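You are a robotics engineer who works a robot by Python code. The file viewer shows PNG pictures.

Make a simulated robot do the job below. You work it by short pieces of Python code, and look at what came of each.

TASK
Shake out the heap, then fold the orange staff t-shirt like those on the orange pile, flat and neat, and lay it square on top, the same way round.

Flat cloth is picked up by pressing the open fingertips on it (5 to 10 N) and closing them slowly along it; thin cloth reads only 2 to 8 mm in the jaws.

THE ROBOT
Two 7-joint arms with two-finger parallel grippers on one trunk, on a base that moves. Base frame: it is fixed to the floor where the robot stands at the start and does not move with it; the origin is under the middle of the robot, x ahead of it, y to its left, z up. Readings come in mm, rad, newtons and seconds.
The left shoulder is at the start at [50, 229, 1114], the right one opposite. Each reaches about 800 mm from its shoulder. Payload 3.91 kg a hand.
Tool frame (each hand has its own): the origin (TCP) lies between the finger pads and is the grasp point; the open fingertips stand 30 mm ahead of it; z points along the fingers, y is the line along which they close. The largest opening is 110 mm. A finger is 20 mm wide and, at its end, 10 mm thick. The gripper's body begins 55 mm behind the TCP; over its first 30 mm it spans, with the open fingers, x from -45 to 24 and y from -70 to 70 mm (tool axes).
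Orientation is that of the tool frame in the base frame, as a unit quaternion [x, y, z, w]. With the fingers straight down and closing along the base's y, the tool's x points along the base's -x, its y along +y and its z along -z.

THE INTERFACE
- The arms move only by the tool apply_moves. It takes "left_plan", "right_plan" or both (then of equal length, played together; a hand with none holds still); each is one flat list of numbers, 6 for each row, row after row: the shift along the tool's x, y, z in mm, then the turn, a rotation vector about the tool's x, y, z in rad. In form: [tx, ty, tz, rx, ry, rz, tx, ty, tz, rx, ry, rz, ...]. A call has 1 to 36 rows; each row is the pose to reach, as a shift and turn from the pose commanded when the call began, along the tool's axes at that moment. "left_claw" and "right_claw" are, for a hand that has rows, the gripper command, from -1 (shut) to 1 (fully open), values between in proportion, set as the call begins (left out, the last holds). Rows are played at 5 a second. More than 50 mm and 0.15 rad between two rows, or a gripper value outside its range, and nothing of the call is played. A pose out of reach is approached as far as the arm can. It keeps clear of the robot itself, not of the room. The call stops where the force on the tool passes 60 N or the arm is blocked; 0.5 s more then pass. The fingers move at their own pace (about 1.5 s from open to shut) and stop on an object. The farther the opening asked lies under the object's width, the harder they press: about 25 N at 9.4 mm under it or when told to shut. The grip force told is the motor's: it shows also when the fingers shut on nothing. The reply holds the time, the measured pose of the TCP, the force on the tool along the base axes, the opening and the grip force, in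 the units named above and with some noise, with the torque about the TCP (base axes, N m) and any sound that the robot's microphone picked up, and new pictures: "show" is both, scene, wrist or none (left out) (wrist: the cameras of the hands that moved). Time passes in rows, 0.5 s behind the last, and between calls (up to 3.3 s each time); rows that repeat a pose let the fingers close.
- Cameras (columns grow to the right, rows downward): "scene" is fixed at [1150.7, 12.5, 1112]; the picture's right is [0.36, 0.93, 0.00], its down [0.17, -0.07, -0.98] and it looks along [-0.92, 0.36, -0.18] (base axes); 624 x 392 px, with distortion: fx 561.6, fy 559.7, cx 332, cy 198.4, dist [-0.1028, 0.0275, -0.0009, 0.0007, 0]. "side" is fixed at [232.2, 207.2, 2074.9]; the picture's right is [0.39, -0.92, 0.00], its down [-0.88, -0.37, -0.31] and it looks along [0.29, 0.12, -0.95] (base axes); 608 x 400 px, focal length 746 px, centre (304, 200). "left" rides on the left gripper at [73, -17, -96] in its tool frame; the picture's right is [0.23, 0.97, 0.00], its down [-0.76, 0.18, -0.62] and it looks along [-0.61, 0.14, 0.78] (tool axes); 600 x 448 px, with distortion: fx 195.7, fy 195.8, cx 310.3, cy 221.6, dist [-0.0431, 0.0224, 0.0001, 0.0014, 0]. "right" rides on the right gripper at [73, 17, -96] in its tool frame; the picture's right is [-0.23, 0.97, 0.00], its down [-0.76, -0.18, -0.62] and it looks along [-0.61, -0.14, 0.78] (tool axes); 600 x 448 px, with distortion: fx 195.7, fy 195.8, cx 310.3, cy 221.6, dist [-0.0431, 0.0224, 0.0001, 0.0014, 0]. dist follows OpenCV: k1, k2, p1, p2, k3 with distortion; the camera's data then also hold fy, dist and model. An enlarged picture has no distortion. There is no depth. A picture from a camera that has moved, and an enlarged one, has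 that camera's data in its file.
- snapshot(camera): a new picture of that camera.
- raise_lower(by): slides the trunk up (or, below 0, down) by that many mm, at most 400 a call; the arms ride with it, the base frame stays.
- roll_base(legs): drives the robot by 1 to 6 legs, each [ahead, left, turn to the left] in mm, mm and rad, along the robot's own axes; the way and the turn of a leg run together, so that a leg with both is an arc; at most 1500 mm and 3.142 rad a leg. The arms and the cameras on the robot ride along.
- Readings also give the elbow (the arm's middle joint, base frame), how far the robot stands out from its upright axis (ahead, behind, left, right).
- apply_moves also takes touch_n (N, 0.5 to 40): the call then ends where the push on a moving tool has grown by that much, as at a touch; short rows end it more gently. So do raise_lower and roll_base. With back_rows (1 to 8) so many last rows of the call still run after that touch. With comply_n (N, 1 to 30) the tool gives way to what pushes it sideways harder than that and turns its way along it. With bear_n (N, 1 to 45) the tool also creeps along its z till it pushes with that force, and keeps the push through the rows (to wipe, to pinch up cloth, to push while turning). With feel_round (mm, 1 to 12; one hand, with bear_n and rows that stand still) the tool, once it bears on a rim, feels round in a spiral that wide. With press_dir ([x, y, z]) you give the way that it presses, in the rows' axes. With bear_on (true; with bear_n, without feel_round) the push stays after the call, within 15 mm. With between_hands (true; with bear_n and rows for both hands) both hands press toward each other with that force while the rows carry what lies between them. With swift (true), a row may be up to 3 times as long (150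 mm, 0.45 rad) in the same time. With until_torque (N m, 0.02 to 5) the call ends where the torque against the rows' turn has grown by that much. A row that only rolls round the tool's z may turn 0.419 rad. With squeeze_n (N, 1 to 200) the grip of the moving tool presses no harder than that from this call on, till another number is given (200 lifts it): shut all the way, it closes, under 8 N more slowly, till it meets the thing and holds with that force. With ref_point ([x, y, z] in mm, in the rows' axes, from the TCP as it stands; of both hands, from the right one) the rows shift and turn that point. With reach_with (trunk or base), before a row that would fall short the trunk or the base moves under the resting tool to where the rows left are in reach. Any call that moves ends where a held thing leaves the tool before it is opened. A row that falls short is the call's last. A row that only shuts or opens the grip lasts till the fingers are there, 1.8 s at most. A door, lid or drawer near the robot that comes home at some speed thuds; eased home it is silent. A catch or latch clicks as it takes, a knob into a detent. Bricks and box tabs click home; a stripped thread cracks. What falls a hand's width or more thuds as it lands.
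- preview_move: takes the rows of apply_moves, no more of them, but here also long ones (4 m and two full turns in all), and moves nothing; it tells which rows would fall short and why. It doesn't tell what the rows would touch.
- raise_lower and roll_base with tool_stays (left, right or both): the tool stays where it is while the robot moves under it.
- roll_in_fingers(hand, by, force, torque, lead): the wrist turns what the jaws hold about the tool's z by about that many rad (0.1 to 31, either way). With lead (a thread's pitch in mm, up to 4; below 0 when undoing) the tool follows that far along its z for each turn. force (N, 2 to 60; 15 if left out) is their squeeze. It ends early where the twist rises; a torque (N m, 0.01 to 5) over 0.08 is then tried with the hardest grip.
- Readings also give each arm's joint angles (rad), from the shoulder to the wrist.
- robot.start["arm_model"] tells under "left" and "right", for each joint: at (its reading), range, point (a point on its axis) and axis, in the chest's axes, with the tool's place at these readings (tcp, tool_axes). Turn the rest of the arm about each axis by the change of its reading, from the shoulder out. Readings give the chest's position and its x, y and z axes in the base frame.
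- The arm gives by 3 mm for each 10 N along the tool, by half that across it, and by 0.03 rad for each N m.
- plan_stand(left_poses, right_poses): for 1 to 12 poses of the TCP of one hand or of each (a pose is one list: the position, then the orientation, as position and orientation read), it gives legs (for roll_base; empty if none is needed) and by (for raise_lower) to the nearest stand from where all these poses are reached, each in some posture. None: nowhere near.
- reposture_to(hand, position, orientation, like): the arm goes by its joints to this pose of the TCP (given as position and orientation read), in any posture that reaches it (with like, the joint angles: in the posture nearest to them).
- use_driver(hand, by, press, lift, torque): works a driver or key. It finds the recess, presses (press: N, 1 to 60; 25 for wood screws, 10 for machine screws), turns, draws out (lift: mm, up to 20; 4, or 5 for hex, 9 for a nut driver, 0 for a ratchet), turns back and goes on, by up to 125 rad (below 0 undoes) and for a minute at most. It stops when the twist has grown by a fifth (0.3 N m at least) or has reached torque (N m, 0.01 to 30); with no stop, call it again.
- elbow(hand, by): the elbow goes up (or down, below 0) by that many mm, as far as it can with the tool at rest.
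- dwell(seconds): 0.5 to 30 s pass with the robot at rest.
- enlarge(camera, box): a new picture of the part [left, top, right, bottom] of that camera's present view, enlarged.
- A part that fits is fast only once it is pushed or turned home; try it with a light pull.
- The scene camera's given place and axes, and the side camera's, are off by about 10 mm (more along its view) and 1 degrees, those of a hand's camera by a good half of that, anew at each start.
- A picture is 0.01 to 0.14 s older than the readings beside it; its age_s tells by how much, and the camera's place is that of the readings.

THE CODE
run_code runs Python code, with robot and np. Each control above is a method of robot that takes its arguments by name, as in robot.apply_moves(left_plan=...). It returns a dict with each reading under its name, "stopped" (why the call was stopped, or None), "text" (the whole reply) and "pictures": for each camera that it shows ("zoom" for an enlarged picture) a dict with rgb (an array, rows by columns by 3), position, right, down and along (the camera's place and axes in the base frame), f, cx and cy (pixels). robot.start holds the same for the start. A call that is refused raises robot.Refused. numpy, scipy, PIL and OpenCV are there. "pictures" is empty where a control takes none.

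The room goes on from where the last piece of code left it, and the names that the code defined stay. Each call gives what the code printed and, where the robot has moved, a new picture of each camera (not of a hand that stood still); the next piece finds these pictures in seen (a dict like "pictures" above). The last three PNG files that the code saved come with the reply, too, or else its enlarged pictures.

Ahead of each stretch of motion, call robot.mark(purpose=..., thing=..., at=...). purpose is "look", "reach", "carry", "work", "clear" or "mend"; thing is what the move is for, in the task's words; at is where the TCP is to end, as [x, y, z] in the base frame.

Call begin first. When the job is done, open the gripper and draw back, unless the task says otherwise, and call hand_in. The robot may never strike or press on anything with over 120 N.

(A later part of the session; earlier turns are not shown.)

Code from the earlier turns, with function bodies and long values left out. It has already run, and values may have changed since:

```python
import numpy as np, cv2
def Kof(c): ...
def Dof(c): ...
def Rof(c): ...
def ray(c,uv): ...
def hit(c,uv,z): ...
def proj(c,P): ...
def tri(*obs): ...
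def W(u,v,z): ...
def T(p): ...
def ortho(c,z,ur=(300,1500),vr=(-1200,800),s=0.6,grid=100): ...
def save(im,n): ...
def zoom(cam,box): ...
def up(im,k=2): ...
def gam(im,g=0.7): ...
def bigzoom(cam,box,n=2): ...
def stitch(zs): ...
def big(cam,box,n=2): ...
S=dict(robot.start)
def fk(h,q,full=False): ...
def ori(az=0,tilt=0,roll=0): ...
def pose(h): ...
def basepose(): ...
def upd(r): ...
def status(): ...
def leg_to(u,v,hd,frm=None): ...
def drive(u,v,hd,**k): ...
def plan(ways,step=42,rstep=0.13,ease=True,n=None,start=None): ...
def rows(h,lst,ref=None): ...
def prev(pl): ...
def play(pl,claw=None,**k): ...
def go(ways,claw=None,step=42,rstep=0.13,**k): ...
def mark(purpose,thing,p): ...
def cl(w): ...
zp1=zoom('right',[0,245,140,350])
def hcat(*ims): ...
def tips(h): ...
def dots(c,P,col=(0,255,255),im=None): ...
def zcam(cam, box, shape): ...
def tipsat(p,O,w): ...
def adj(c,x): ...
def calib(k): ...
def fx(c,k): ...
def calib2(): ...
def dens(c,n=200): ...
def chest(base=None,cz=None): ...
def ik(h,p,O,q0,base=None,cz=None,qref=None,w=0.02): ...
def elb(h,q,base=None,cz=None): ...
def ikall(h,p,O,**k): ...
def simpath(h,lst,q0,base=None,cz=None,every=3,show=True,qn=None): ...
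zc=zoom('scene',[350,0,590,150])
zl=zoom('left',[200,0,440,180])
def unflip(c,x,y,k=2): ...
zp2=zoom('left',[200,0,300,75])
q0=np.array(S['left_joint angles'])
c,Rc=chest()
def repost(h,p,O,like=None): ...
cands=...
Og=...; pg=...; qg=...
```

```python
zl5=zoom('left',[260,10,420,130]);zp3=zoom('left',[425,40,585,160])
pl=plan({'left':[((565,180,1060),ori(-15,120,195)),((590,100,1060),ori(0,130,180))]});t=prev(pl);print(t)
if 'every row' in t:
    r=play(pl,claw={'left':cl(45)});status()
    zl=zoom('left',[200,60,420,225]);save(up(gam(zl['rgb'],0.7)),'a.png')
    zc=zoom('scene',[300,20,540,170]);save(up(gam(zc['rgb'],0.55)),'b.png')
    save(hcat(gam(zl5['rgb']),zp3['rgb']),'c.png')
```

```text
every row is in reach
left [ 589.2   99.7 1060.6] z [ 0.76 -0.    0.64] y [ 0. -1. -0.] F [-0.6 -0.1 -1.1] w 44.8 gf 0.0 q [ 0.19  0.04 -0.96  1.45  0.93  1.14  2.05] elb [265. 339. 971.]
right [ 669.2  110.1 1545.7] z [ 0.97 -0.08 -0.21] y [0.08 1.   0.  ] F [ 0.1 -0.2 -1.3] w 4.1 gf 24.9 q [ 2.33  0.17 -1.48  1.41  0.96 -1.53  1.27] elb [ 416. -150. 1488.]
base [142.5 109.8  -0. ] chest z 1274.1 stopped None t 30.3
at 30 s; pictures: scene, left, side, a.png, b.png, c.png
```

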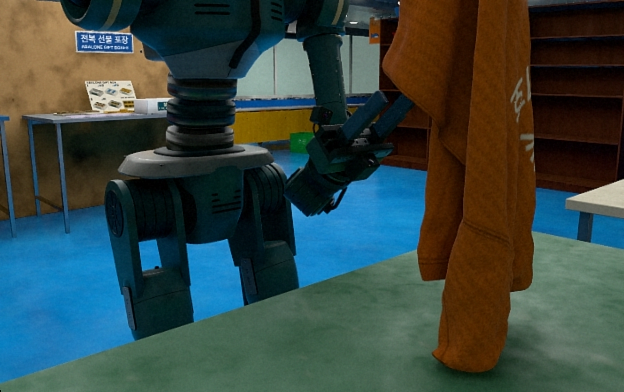

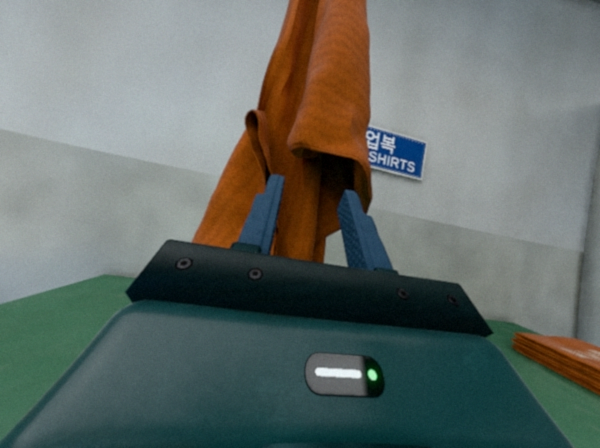

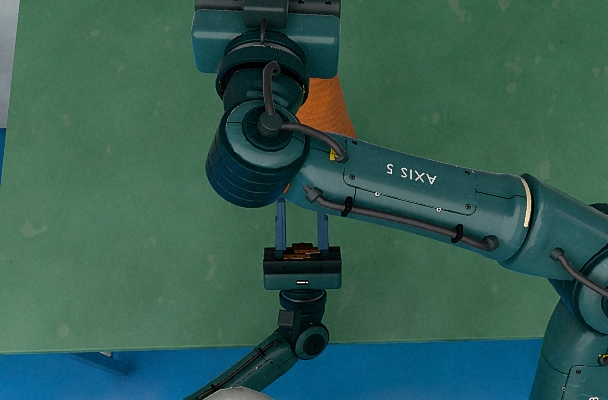

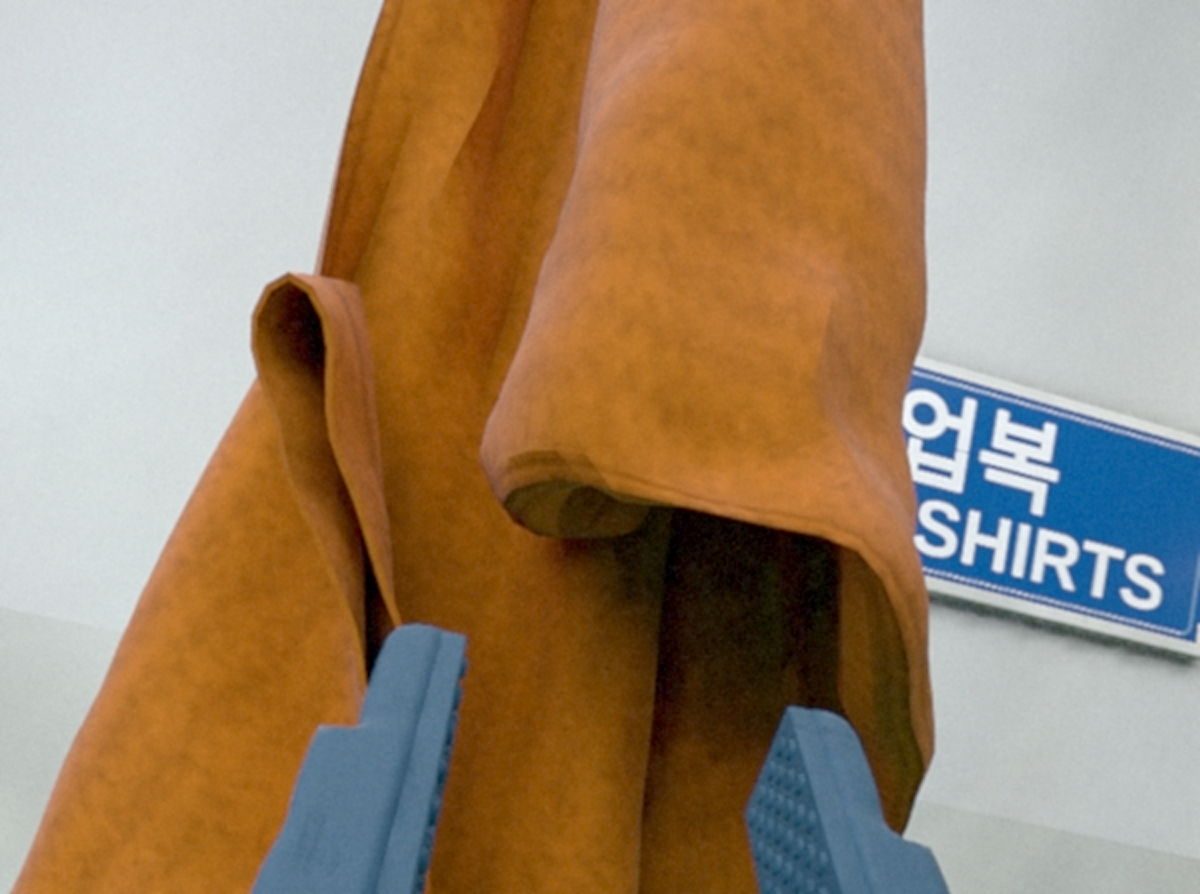

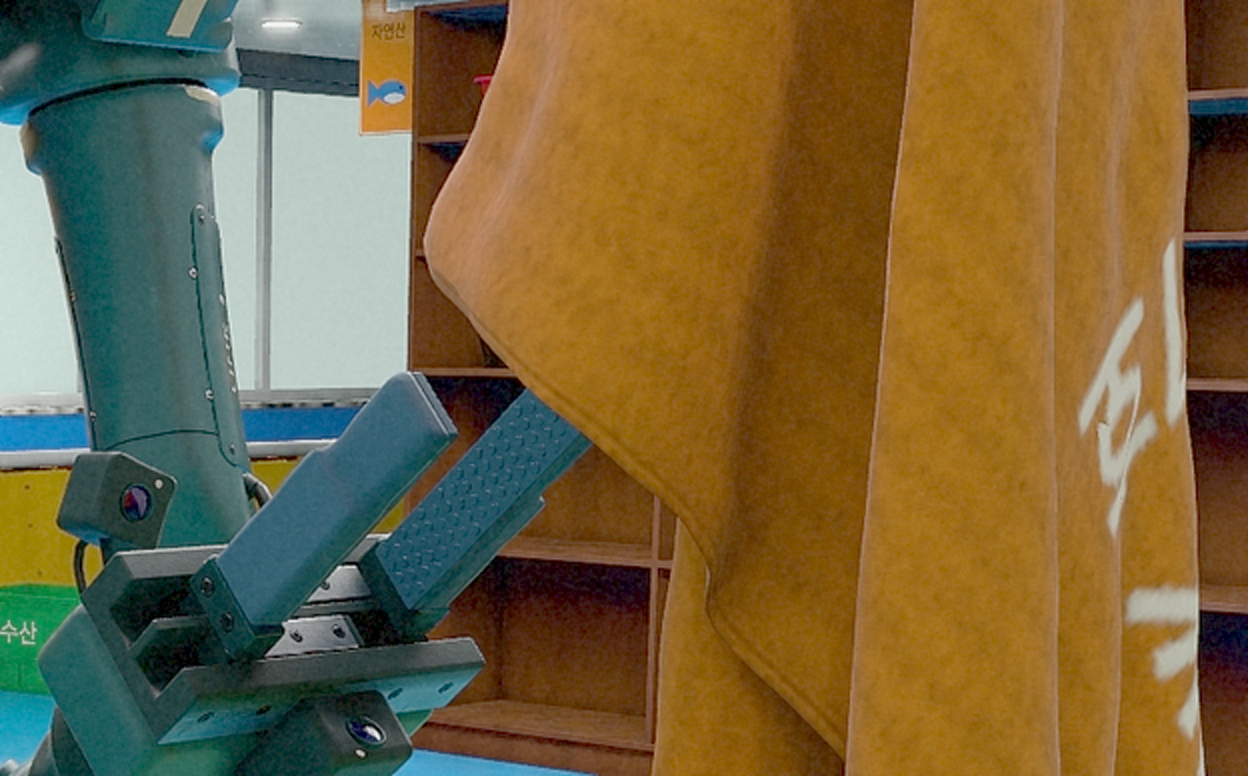

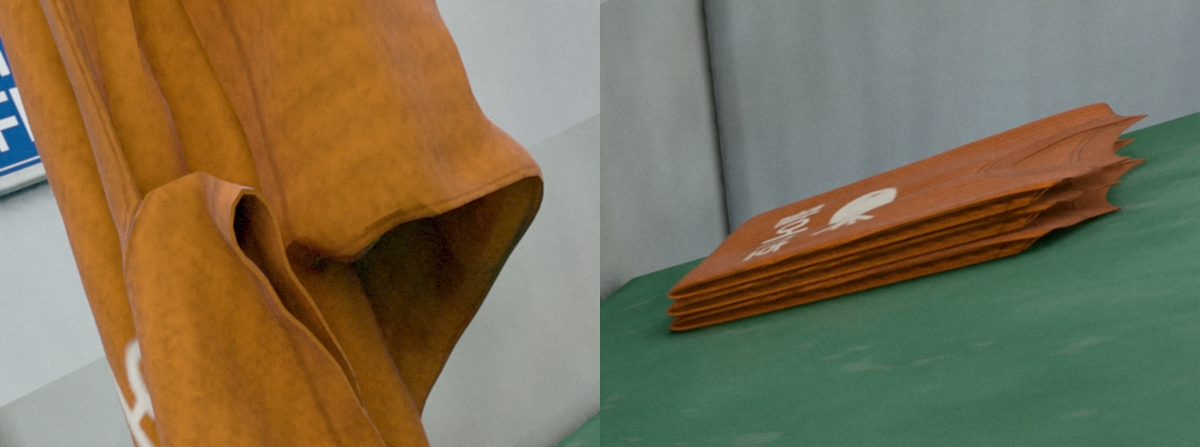

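```python
zl6=zoom('left',[275,120,375,195]);save(up(gam(zl6['rgb'],0.5)),'a.png')
save(up(gam(zl5['rgb'],0.55)),'b.png')
zl7=zl
cv5=dens([(541,178),(480,195),(420,213),(380,232),(360,255),(335,262),(310,255),(290,243)],200)
for p in[(850,545),(700,510),(600,478),(530,470),(503,495),(520,522),(580,540),(640,522)]:
    q_=(p[0]/2,p[1]/2)
    res=[tri((zl7,q_),(zl5,q)) for q in cv5];err=np.array([x[1][0] for x in res])
    idx=[i for i in range(1,199) if err[i]<=err[i-1] and err[i]<err[i+1] and err[i]<4] or [int(np.argmin(err))]
    print(p,[(cv5[i].round().tolist(),T(res[i][0]).round().tolist(),err[i]) for i in idx])
print('sleeve tip',T(tri((zl7,(290/2,277/2)),(zl5,(246,190)))[0]),tri((zl7,(290/2,277/2)),(zl5,(246,190)))[1])
```

```text
(850, 545) [([530.0, 181.0], [629.0, 64.0, 1120.0], np.float64(0.0)), ([528.0, 182.0], [630.0, 64.0, 1120.0], np.float64(0.1)), ([525.0, 182.0], [631.0, 63.0, 1121.0], np.float64(0.2)), ([522.0, 183.0], [632.0, 63.0, 1121.0], np.float64(0.3)), ([520.0, 184.0], [633.0, 63.0, 1121.0], np.float64(0.4)), ([517.0, 185.0], [634.0, 62.0, 1122.0], np.float64(0.5)), ([514.0, 185.0], [635.0, 62.0, 1122.0], np.float64(0.6)), ([512.0, 186.0], [636.0, 62.0, 1122.0], np.float64(0.7)), ([509.0, 187.0], [638.0, 61.0, 1123.0], np.float64(0.8)), ([506.0, 188.0], [639.0, 61.0, 1123.0], np.float64(0.9)), ([504.0, 188.0], [640.0, 61.0, 1123.0], np.float64(1.0)), ([501.0, 189.0], [641.0, 60.0, 1124.0], np.float64(1.1)), ([498.0, 190.0], [642.0, 60.0, 1124.0], np.float64(1.2)), ([494.0, 191.0], [644.0, 60.0, 1125.0], np.float64(1.4)), ([492.0, 192.0], [645.0, 59.0, 1125.0], np.float64(1.5)), ([489.0, 192.0], [646.0, 59.0, 1125.0], np.float64(1.6)), ([486.0, 193.0], [647.0, 58.0, 1126.0], np.float64(1.7)), ([482.0, 194.0], [649.0, 58.0, 1126.0], np.float64(1.9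)), ([480.0, 195.0], [650.0, 58.0, 1127.0], np.float64(2.0)), ([477.0, 196.0], [651.0, 57.0, 1127.0], np.float64(2.1)), ([473.0, 197.0], [653.0, 57.0, 1128.0], np.float64(2.3)), ([470.0, 198.0], [654.0, 56.0, 1128.0], np.float64(2.4)), ([466.0, 199.0], [656.0, 56.0, 1128.0], np.float64(2.6)), ([463.0, 200.0], [657.0, 55.0, 1129.0], np.float64(2.7)), ([459.0, 201.0], [659.0, 55.0, 1130.0], np.float64(2.9)), ([457.0, 201.0], [661.0, 55.0, 1130.0], np.float64(3.0)), ([453.0, 203.0], [663.0, 54.0, 1131.0], np.float64(3.2)), ([450.0, 203.0], [664.0, 54.0, 1131.0], np.float64(3.3)), ([446.0, 205.0], [666.0, 53.0, 1132.0], np.float64(3.5)), ([442.0, 206.0], [668.0, 53.0, 1132.0], np.float64(3.7)), ([438.0, 207.0], [670.0, 52.0, 1133.0], np.float64(3.9))]
(700, 510) [([443.0, 205.0], [645.0, 86.0, 1127.0], np.float64(0.0)), ([441.0, 206.0], [646.0, 86.0, 1127.0], np.float64(0.1)), ([438.0, 207.0], [647.0, 86.0, 1127.0], np.float64(0.2)), ([435.0, 208.0], [648.0, 86.0, 1128.0], np.float64(0.3)), ([433.0, 209.0], [649.0, 86.0, 1128.0], np.float64(0.4)), ([430.0, 209.0], [650.0, 85.0, 1128.0], np.float64(0.5)), ([428.0, 210.0], [651.0, 85.0, 1129.0], np.float64(0.6)), ([424.0, 212.0], [653.0, 85.0, 1129.0], np.float64(0.8)), ([421.0, 213.0], [654.0, 85.0, 1129.0], np.float64(0.9)), ([417.0, 214.0], [656.0, 85.0, 1130.0], np.float64(1.1)), ([413.0, 216.0], [657.0, 85.0, 1130.0], np.float64(1.3)), ([409.0, 217.0], [659.0, 84.0, 1131.0], np.float64(1.5)), ([404.0, 219.0], [661.0, 84.0, 1132.0], np.float64(1.8)), ([397.0, 222.0], [664.0, 84.0, 1132.0], np.float64(2.2))]
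(600, 478) [([408.0, 218.0], [645.0, 104.0, 1128.0], np.float64(0.0)), ([405.0, 219.0], [646.0, 104.0, 1128.0], np.float64(0.1)), ([401.0, 220.0], [647.0, 104.0, 1129.0], np.float64(0.3)), ([397.0, 222.0], [649.0, 104.0, 1129.0], np.float64(0.5)), ([391.0, 225.0], [651.0, 104.0, 1130.0], np.float64(0.9)), ([382.0, 231.0], [655.0, 104.0, 1131.0], np.float64(1.6))]
(530, 470) [([377.0, 235.0], [648.0, 116.0, 1128.0], np.float64(0.0)), ([357.0, 256.0], [656.0, 117.0, 1128.0], np.float64(2.7)), ([354.0, 258.0], [657.0, 117.0, 1129.0], np.float64(2.9)), ([350.0, 259.0], [659.0, 117.0, 1129.0], np.float64(3.1)), ([347.0, 260.0], [660.0, 117.0, 1130.0], np.float64(3.2)), ([344.0, 261.0], [661.0, 117.0, 1130.0], np.float64(3.3)), ([340.0, 262.0], [663.0, 117.0, 1130.0], np.float64(3.4))]
(503, 495) [([351.0, 259.0], [657.0, 120.0, 1126.0], np.float64(0.0)), ([348.0, 260.0], [658.0, 120.0, 1126.0], np.float64(0.1)), ([345.0, 261.0], [660.0, 120.0, 1127.0], np.float64(0.2)), ([338.0, 262.0], [662.0, 120.0, 1128.0], np.float64(0.3)), ([323.0, 260.0], [668.0, 120.0, 1130.0], np.float64(0.0)), ([318.0, 258.0], [671.0, 120.0, 1132.0], np.float64(0.3)), ([310.0, 255.0], [674.0, 120.0, 1133.0], np.float64(0.8))]
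(520, 522) [([337.0, 262.0], [668.0, 116.0, 1127.0], np.float64(1.1)), ([332.0, 262.0], [670.0, 116.0, 1128.0], np.float64(1.2)), ([329.0, 261.0], [671.0, 116.0, 1128.0], np.float64(1.3)), ([326.0, 261.0], [672.0, 116.0, 1129.0], np.float64(1.4)), ([321.0, 259.0], [675.0, 116.0, 1130.0], np.float64(1.7)), ([308.0, 254.0], [680.0, 116.0, 1133.0], np.float64(2.6))]
(580, 540) [([334.0, 262.0], [680.0, 104.0, 1129.0], np.float64(0.1)), ([330.0, 262.0], [682.0, 104.0, 1130.0], np.float64(0.2)), ([328.0, 261.0], [683.0, 103.0, 1131.0], np.float64(0.3)), ([323.0, 260.0], [685.0, 103.0, 1132.0], np.float64(0.5)), ([311.0, 256.0], [691.0, 103.0, 1135.0], np.float64(1.3))]
(640, 522) [([381.0, 231.0], [665.0, 94.0, 1130.0], np.float64(0.0)), ([356.0, 257.0], [677.0, 94.0, 1131.0], np.float64(3.5)), ([351.0, 259.0], [679.0, 94.0, 1131.0], np.float64(3.8))]
sleeve tip [ 648.90978174  161.34306668 1152.1       ] [0.9, 0.9]
at 30 s; pictures: a.png, b.png
```

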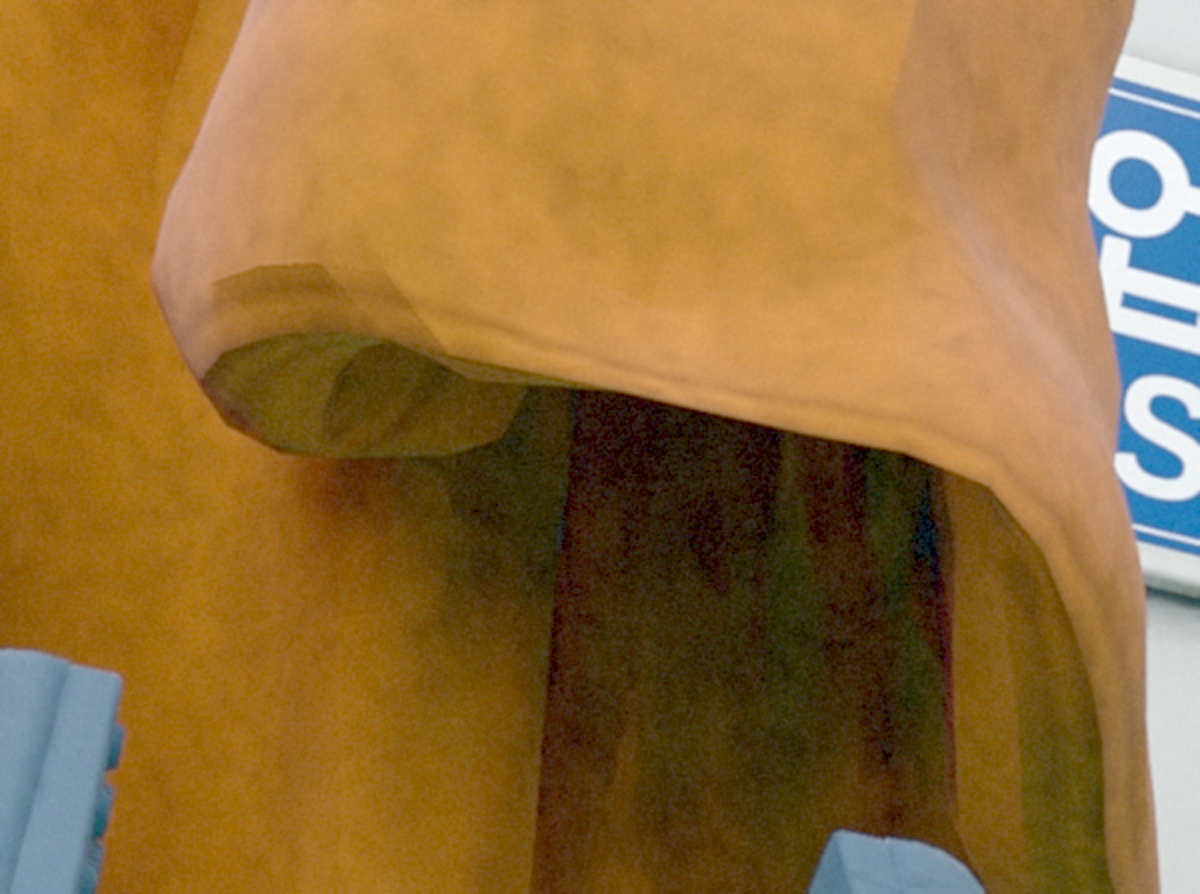

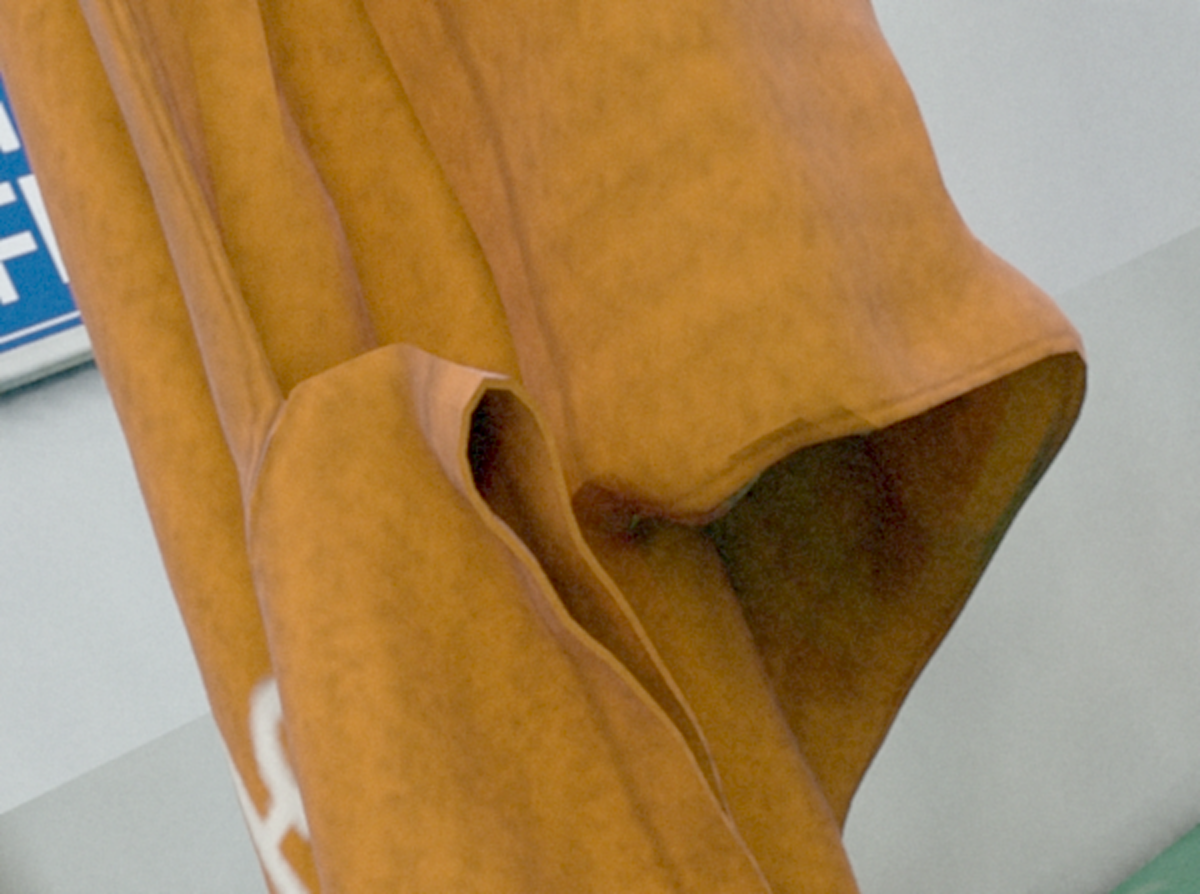

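```python
Og=ori(0,148,180);tip=np.array([677,111,1151.]);pg=tip-30*Og[:,2]
pl=plan({'left':[(pg-60*Og[:,2],Og),(pg,Og)]},step=22);t=prev(pl);print(t)
r=play(pl,claw={'left':cl(38)});status()
zl=zoom('left',[240,110,400,230]);save(up(gam(zl['rgb'],0.6)),'a.png')
```

```text
every row is in reach
left [ 661.6  111.6 1124.5] z [0.53 0.   0.85] y [-0.01 -1.    0.01] F [ 0.1  0.3 -1.6] w 37.8 gf 0.0 q [ 0.5   0.   -0.92  1.16  0.82  1.28  2.28] elb [ 354.  325. 1007.]
right [ 669.3  110.  1545.6] z [ 0.97 -0.08 -0.21] y [0.08 1.   0.  ] F [ 0.2 -0.1 -1.4] w 4.1 gf 24.9 q [ 2.33  0.17 -1.48  1.41  0.96 -1.53  1.27] elb [ 416. -150. 1487.]
base [142.6 109.7  -0. ] chest z 1274.1 stopped None t 32.1
at 32 s; pictures: scene, left, side, a.png
```

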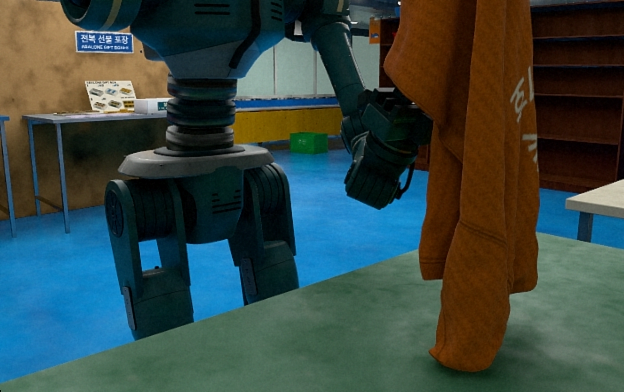

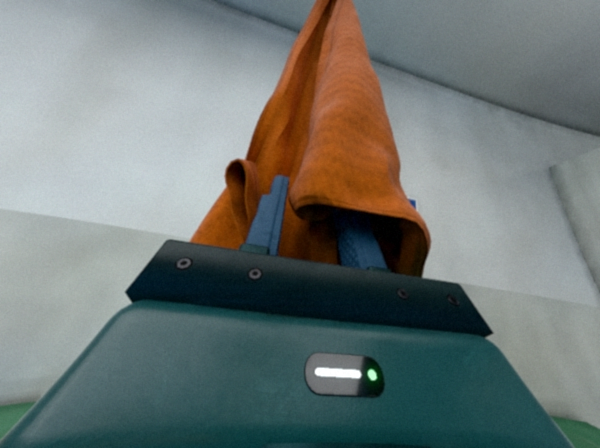

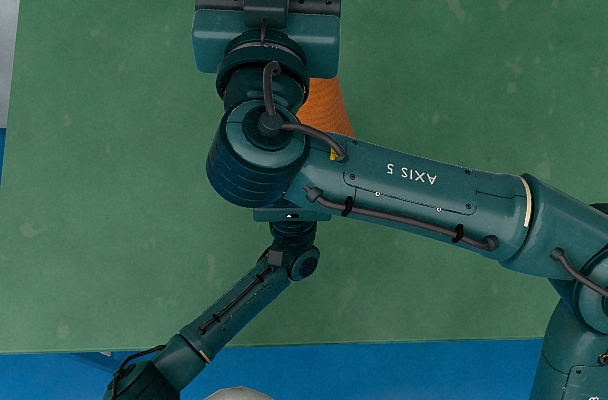

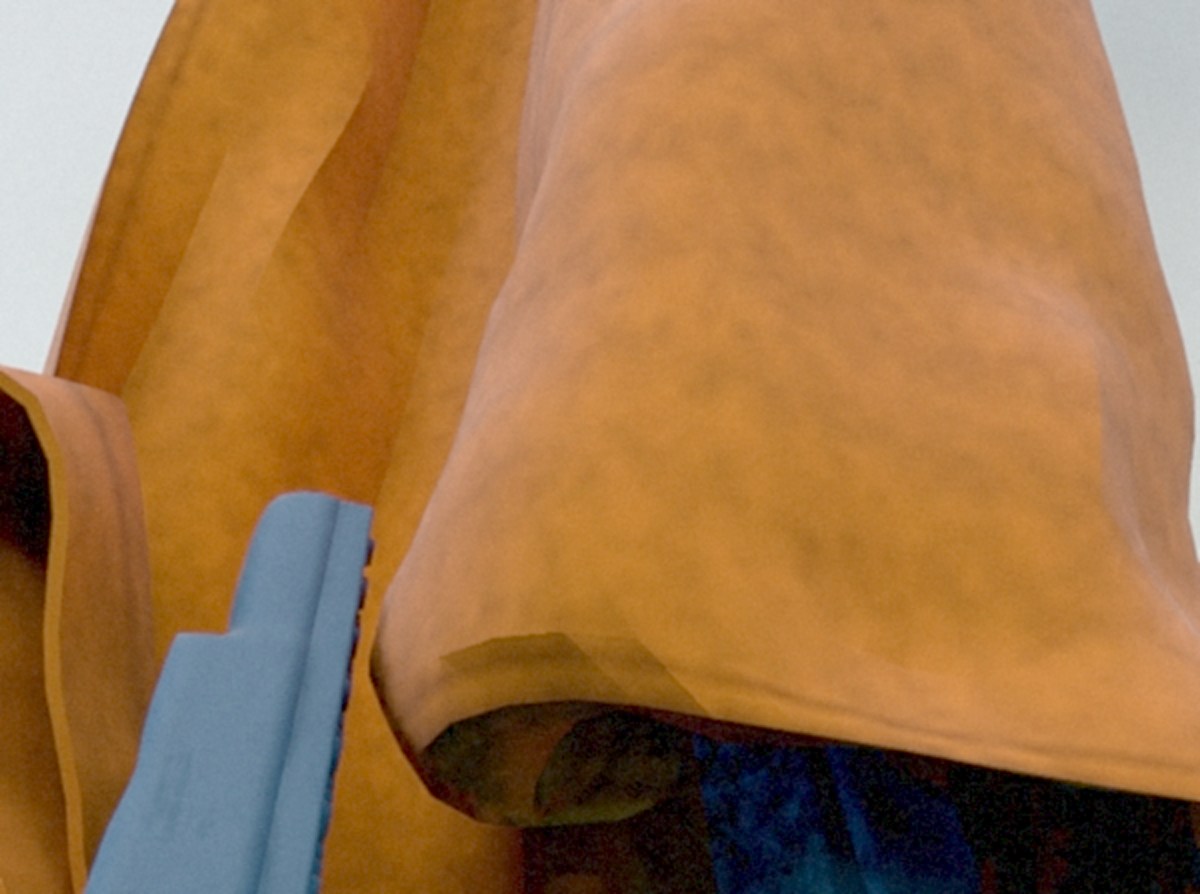

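```python
p,O=pose('left')
r=play({'left':[(p+np.array([0,4,1]),O)]*4},claw={'left':-1});status()
zl=zoom('left',[240,110,400,230]);save(up(gam(zl['rgb'],0.6)),'a.png')
pl=plan({'left':[((620,170,1190),ori(-20,148,230)),((610,270,1330),ori(-60,135,305)),((640,295,1520),ori(-65,100,0))],
         'right':[((665,70,1540),ori(10,80)),((650,-20,1535),ori(40,85)),((640,-85,1530),ori(65,88))]})
print(prev(pl))
for (pl_,Ol),(pr,Or) in zip(pl['left'],pl['right']):
    print(np.linalg.norm(pl_+15*Ol[:,2]-pr-22*Or[:,2]).round(),end=' ')
```

```text
left [ 661.3  115.  1125.4] z [ 0.53 -0.    0.84] y [-0.01 -1.    0.01] F [-0.1 -0.  -1.4] w 3.0 gf 19.8 q [ 0.49  0.01 -0.92  1.18  0.82  1.27  2.28] elb [ 352.  329. 1007.]
right [ 669.3  110.  1545.7] z [ 0.97 -0.08 -0.21] y [0.08 1.   0.  ] F [ 0.2 -0.1 -1.4] w 4.1 gf 24.8 q [ 2.33  0.17 -1.48  1.41  0.96 -1.53  1.27] elb [ 416. -150. 1487.]
base [142.5 109.6  -0. ] chest z 1274.1 stopped None t 33.6
every row is in reach
398.0 387.0 375.0 364.0 354.0 344.0 336.0 332.0 331.0 332.0 333.0 333.0 331.0 331.0 332.0 333.0 335.0 338.0 341.0 345.0 347.0
at 35 s; pictures: scene, left, side, a.png
```

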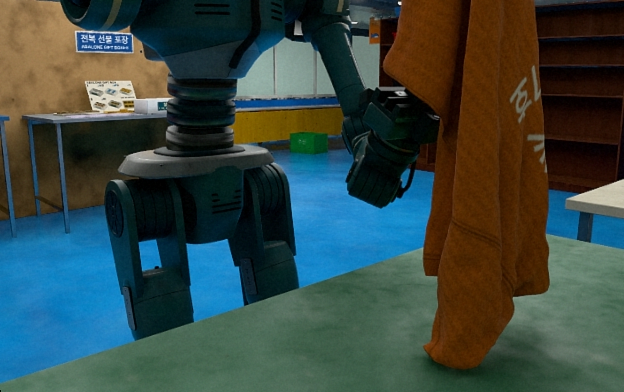

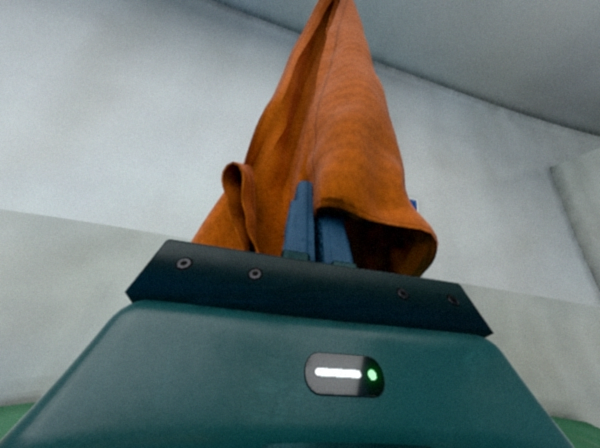

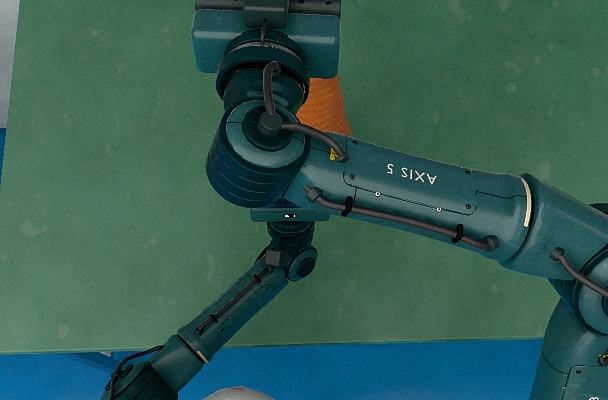

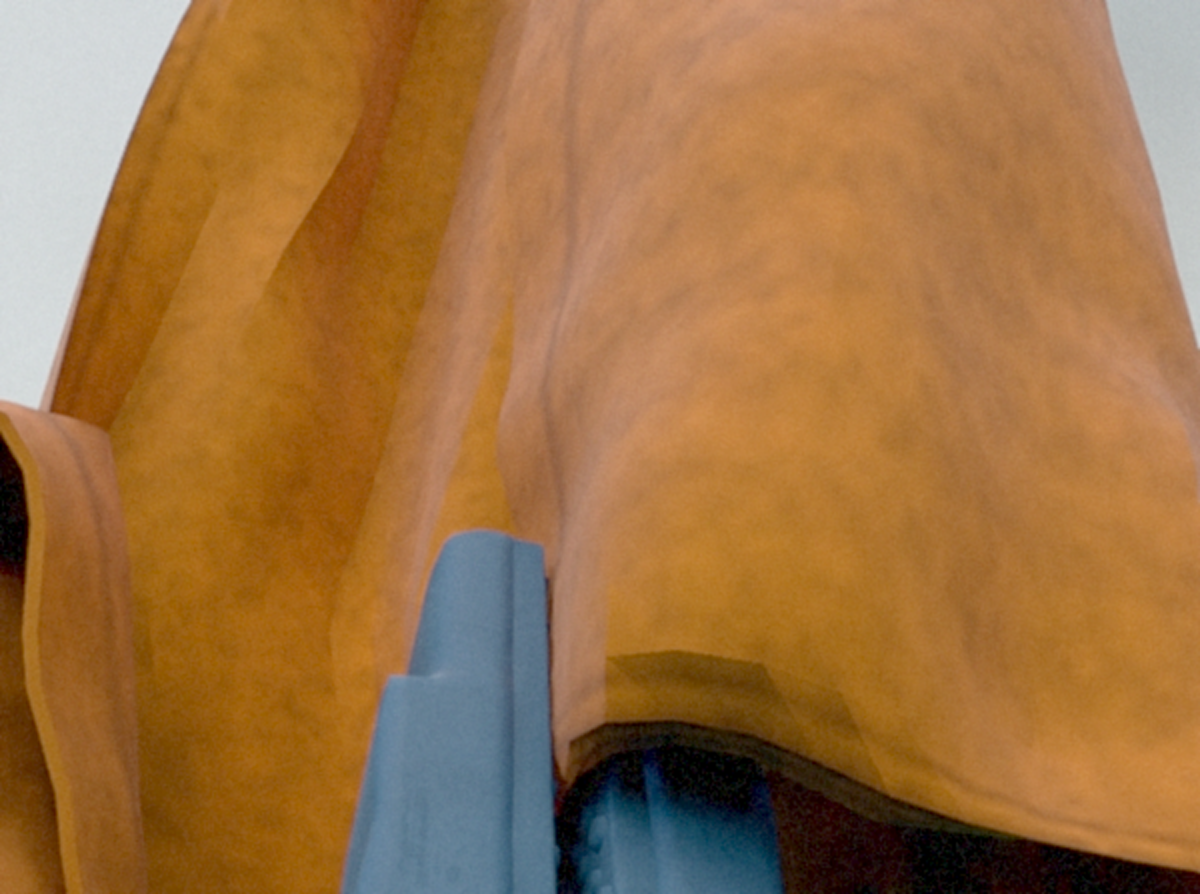

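```python
mark('work','spread the t-shirt by its hem corners',(640,310,1500))
pl=plan({'left':[((600,150,1190),ori(-15,148,220)),((595,275,1320),ori(-60,135,305)),((640,312,1500),ori(-65,95,0))],
         'right':[((670,80,1535),ori(5,80)),((660,-20,1520),ori(40,80)),((640,-92,1508),ori(65,80))]})
t=prev(pl);print(t)
print([round(np.linalg.norm(pl_+15*Ol[:,2]-pr-22*Or[:,2])) for (pl_,Ol),(pr,Or) in zip(pl['left'],pl['right'])])
if 'every row' in t:
    r=play(pl);status()
```

```text
every row is in reach
[395, 379, 365, 352, 339, 328, 322, 320, 322, 327, 333, 337, 339, 340, 343, 346, 350, 354, 359, 364, 368, 371]
left [ 638.2  312.  1501. ] z [ 0.43 -0.9   0.08] y [0.9  0.43 0.  ] F [-0.8 -0.8 -1.1] w 3.0 gf 19.4 q [ 1.86  1.12 -1.25  1.66 -0.48  0.68  2.41] elb [ 339.  612. 1323.]
right [ 640.2  -92.1 1508. ] z [ 0.42  0.89 -0.18] y [-0.91  0.42 -0.  ] F [ 0.   0.3 -0.9] w 3.8 gf 24.8 q [ 1.79  0.96 -0.96  1.48  2.27 -1.09 -0.42] elb [ 376. -362. 1326.]
base [142.6 109.7  -0. ] chest z 1274.0 stopped None t 39.9
at 40 s; pictures: scene, right, left, side
```

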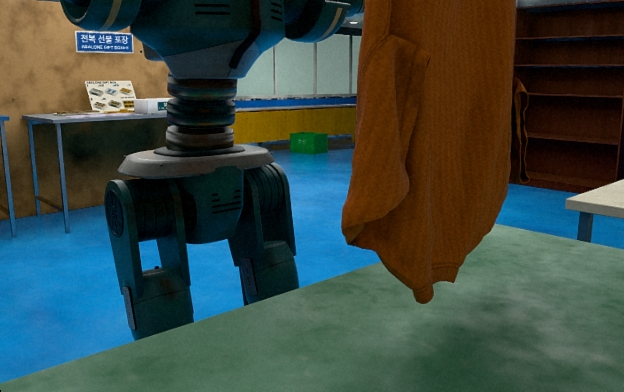

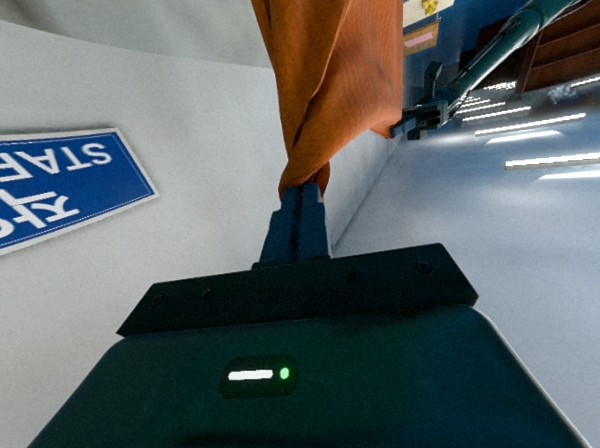

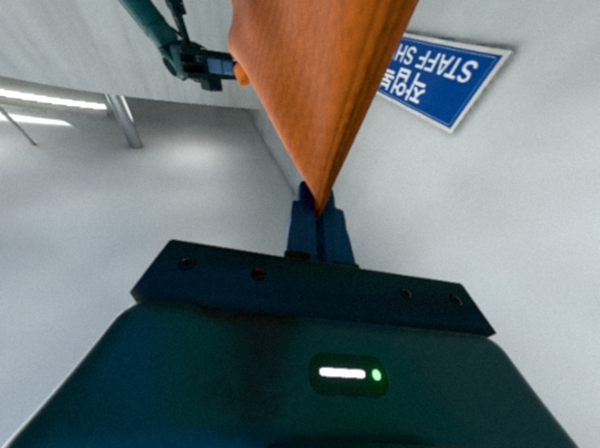

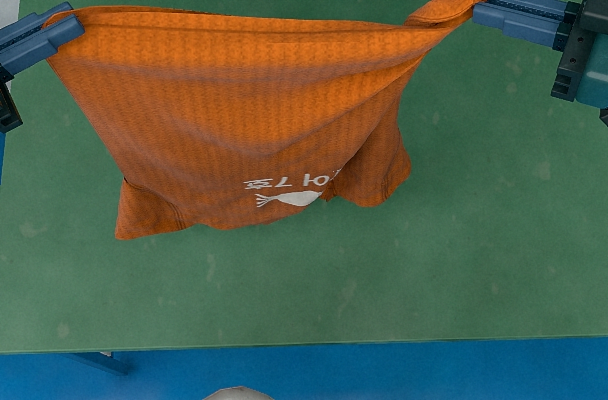

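```python
a=zoom('side',[330,0,520,125]);b=zoom('right',[220,60,420,210]);c_=zoom('left',[180,10,300,100]);d=zoom('side',[20,0,170,100])
save(up(gam(a['rgb'],0.8)),'a.png');save(up(gam(b['rgb'],0.7)),'b.png');save(hcat(gam(c_['rgb']),gam(d['rgb'])),'c.png')
```

```text
at 43 s; pictures: a.png, b.png, c.png
```

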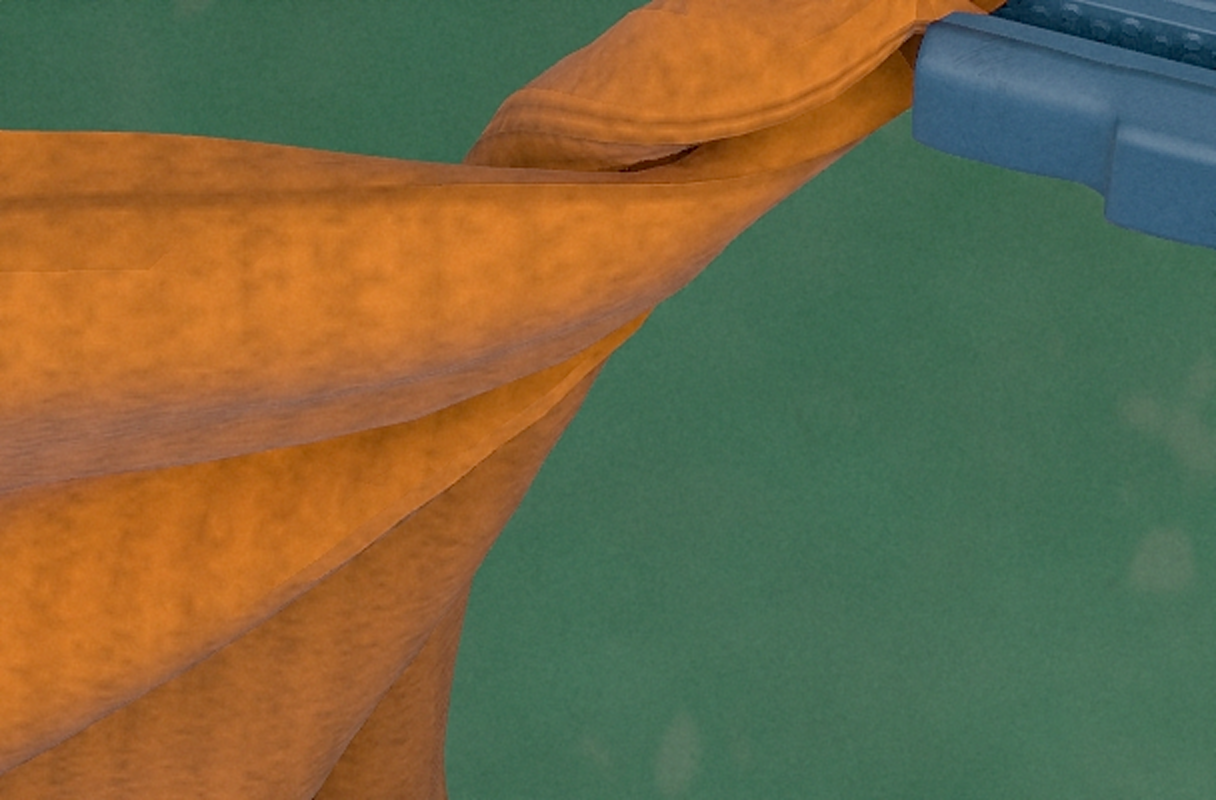

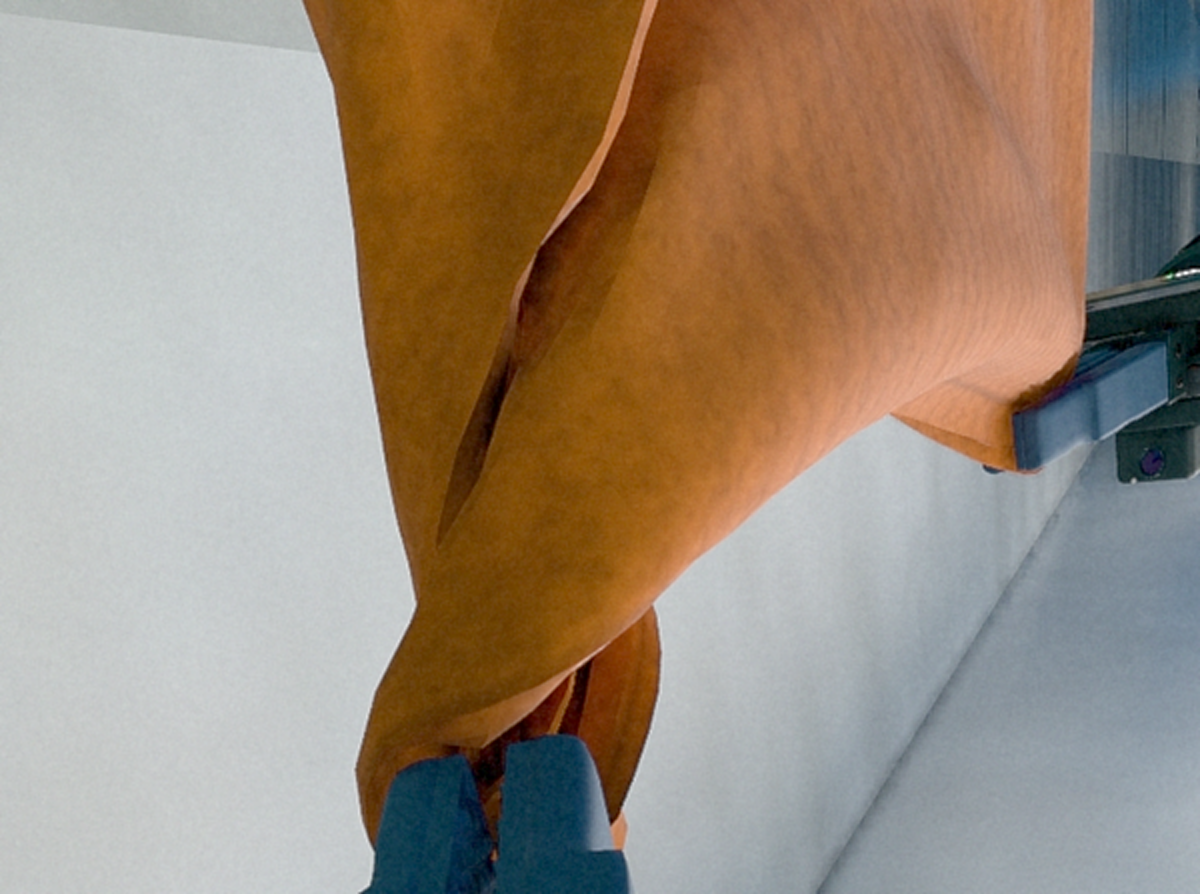

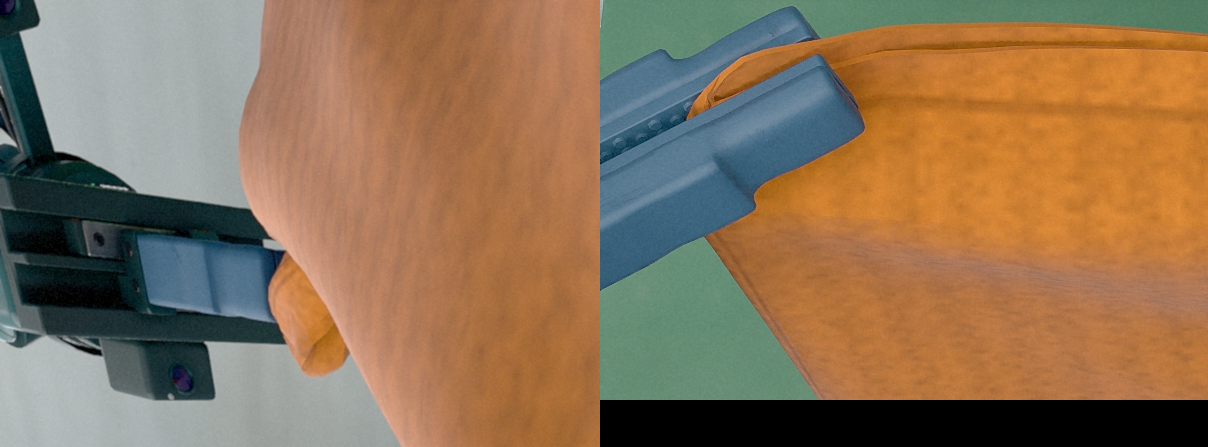

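```python
pl=plan({'right':[((638,-92,1505),ori(68,88,88)),((636,-95,1502),ori(70,95,175))]},rstep=0.14)
# pure-roll rows may be longer
t=prev(pl);print(len(pl['right']),t)
simpath('right',pl['right'],S['right_joint angles'],every=6)
if 'every row' in t:
    r=play(pl);status()
    a=zoom('side',[330,0,520,125]);b=zoom('right',[200,120,440,300])
    save(hcat(gam(a['rgb'],0.8),gam(b['rgb'])),'a.png')
```

```text
23 every row is in reach
    [ 640.  -92. 1508.] [ 1.78  0.95 -0.95  1.48  2.26 -1.08 -0.36] 0.0 0.0 [ 378. -363. 1325.]
    [ 639.  -92. 1506.] [ 1.72  0.96 -0.92  1.48  2.35 -1.05  0.4 ] 0.0 0.0 [ 378. -365. 1314.]
    [ 638.  -92. 1505.] [ 1.65  0.98 -0.88  1.52  2.4  -0.97  1.19] 0.0 0.0 [ 375. -369. 1302.]
    [ 637.  -94. 1503.] [ 1.58  0.98 -0.83  1.54  2.45 -0.94  1.96] 0.0 0.0 [ 376. -369. 1290.]
    [ 636.  -95. 1502.] [ 1.54  1.   -0.8   1.57  2.47 -0.88  2.42] 0.0 0.0 [ 373. -372. 1282.]
left [ 638.   312.2 1500.9] z [ 0.43 -0.9   0.08] y [0.9  0.43 0.  ] F [-0.7 -0.7 -1.4] w 3.0 gf 20.1 q [ 1.85  1.13 -1.25  1.66 -0.47  0.67  2.41] elb [ 338.  613. 1323.]
right [ 635.7  -94.1 1501.7] z [0.35 0.93 0.09] y [ 0.93 -0.36  0.09] F [ 0.2 -0.1 -0.9] w 3.5 gf 25.0 q [ 1.61  1.04 -0.92  1.58  2.57 -0.84  2.36] elb [ 361. -377. 1294.]
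base [142.6 109.7  -0. ] chest z 1275.3 stopped None t 48.1
at 49 s; pictures: scene, right, side, a.png
```

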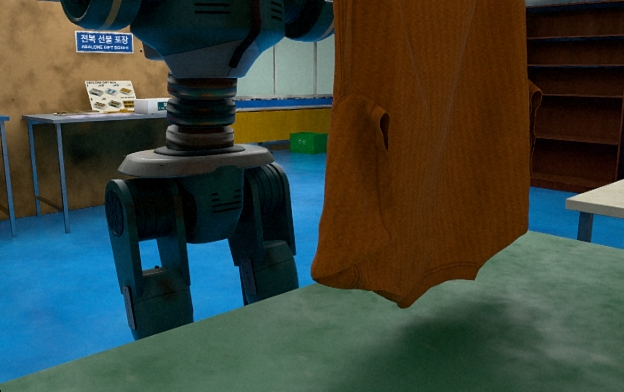

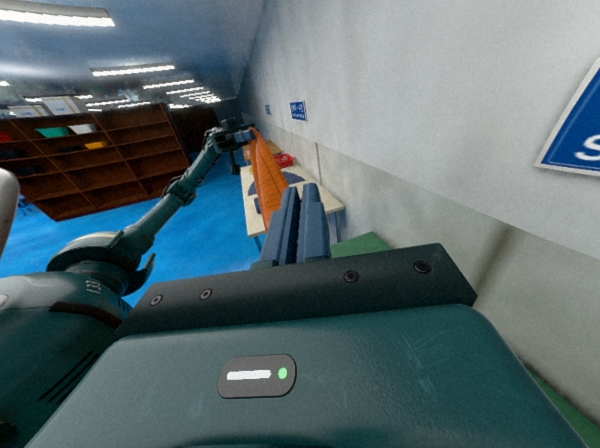

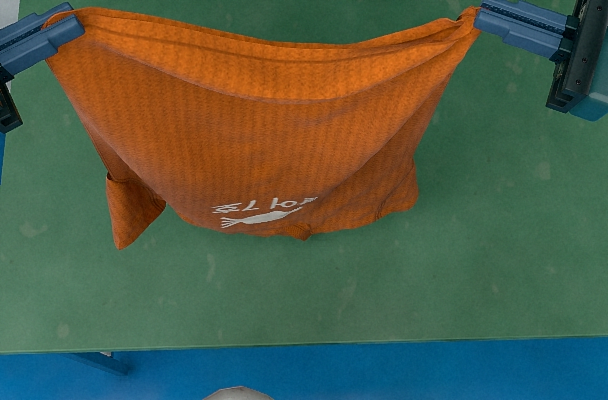

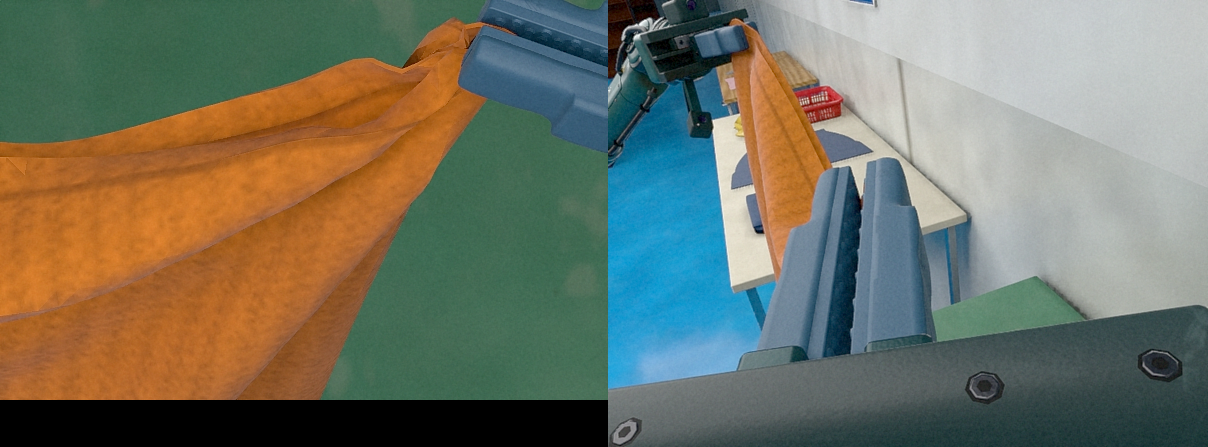

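```python
status()
zc=fx(zoom('scene',[290,0,570,330]),'scene');zc2=fx(big('scene',[290,60,570,320]),'scene');zs=fx(big('side',[20,0,500,270]),'side')
save(gam(zc2['rgb'],0.55),'a.png');save(gam(zs['rgb'],0.8),'b.png')
c_=zoom('left',[190,20,290,95]);save(up(gam(c_['rgb'])),'c.png')
print(zc2['rgb'].shape,zs['rgb'].shape)
# pile from three views
for n,o in [('eye',[(zp1,(237,284)),(zp2,(299,236)),(zp3,(283,194))]),('neck near',[(zp1,(73,118)),(zp2,(58,74)),(zp3,(540,160))]),('neck far',[(zp2,(53,124)),(zp3,(547,116))]),
            ('far right corner',[(zp1,(330,368)),(zp2,(440,316)),(zp3,(155,215))]),('far left corner',[(zp2,(529,270)),(zp3,(69,296))]),('bottom far left',[(zp2,(541,212)),(zp3,(70,329))]),('bottom neck',[(zp1,(145,73)),(zp2,(66,0)),(zp3,(519,208))])]:
    c1=tri(*o);print(n,T(c1[0]).round(),c1[1])
```

```text
left [ 638.   312.2 1500.9] z [ 0.43 -0.9   0.08] y [0.9  0.43 0.  ] F [-0.7 -0.7 -1.4] w 3.0 gf 20.1 q [ 1.85  1.13 -1.25  1.66 -0.47  0.67  2.41] elb [ 338.  613. 1323.]
right [ 635.7  -94.1 1501.7] z [0.35 0.93 0.09] y [ 0.93 -0.36  0.09] F [ 0.2 -0.1 -0.9] w 3.5 gf 25.0 q [ 1.61  1.04 -0.92  1.58  2.57 -0.84  2.36] elb [ 361. -377. 1294.]
base [142.6 109.7  -0. ] chest z 1275.3 stopped None t 48.1
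(787, 1049, 3) (713, 1216, 3)
eye [ 872. -963.  822.] [6.0, 5.8, 6.6]
neck near [ 654. -866.  805.] [5.3, 8.1, 5.3]
neck far [  687. -1119.   789.] [0.3, 0.3]
far right corner [ 1056. -1074.   819.] [8.5, 7.5, 12.0]
far left corner [1043. -793.  813.] [4.7, 4.7]
bottom far left [1038. -772.  775.] [3.6, 3.6]
bottom neck [ 660. -863.  762.] [9.8, 7.6, 5.2]
at 49 s; pictures: a.png, b.png, c.png
```

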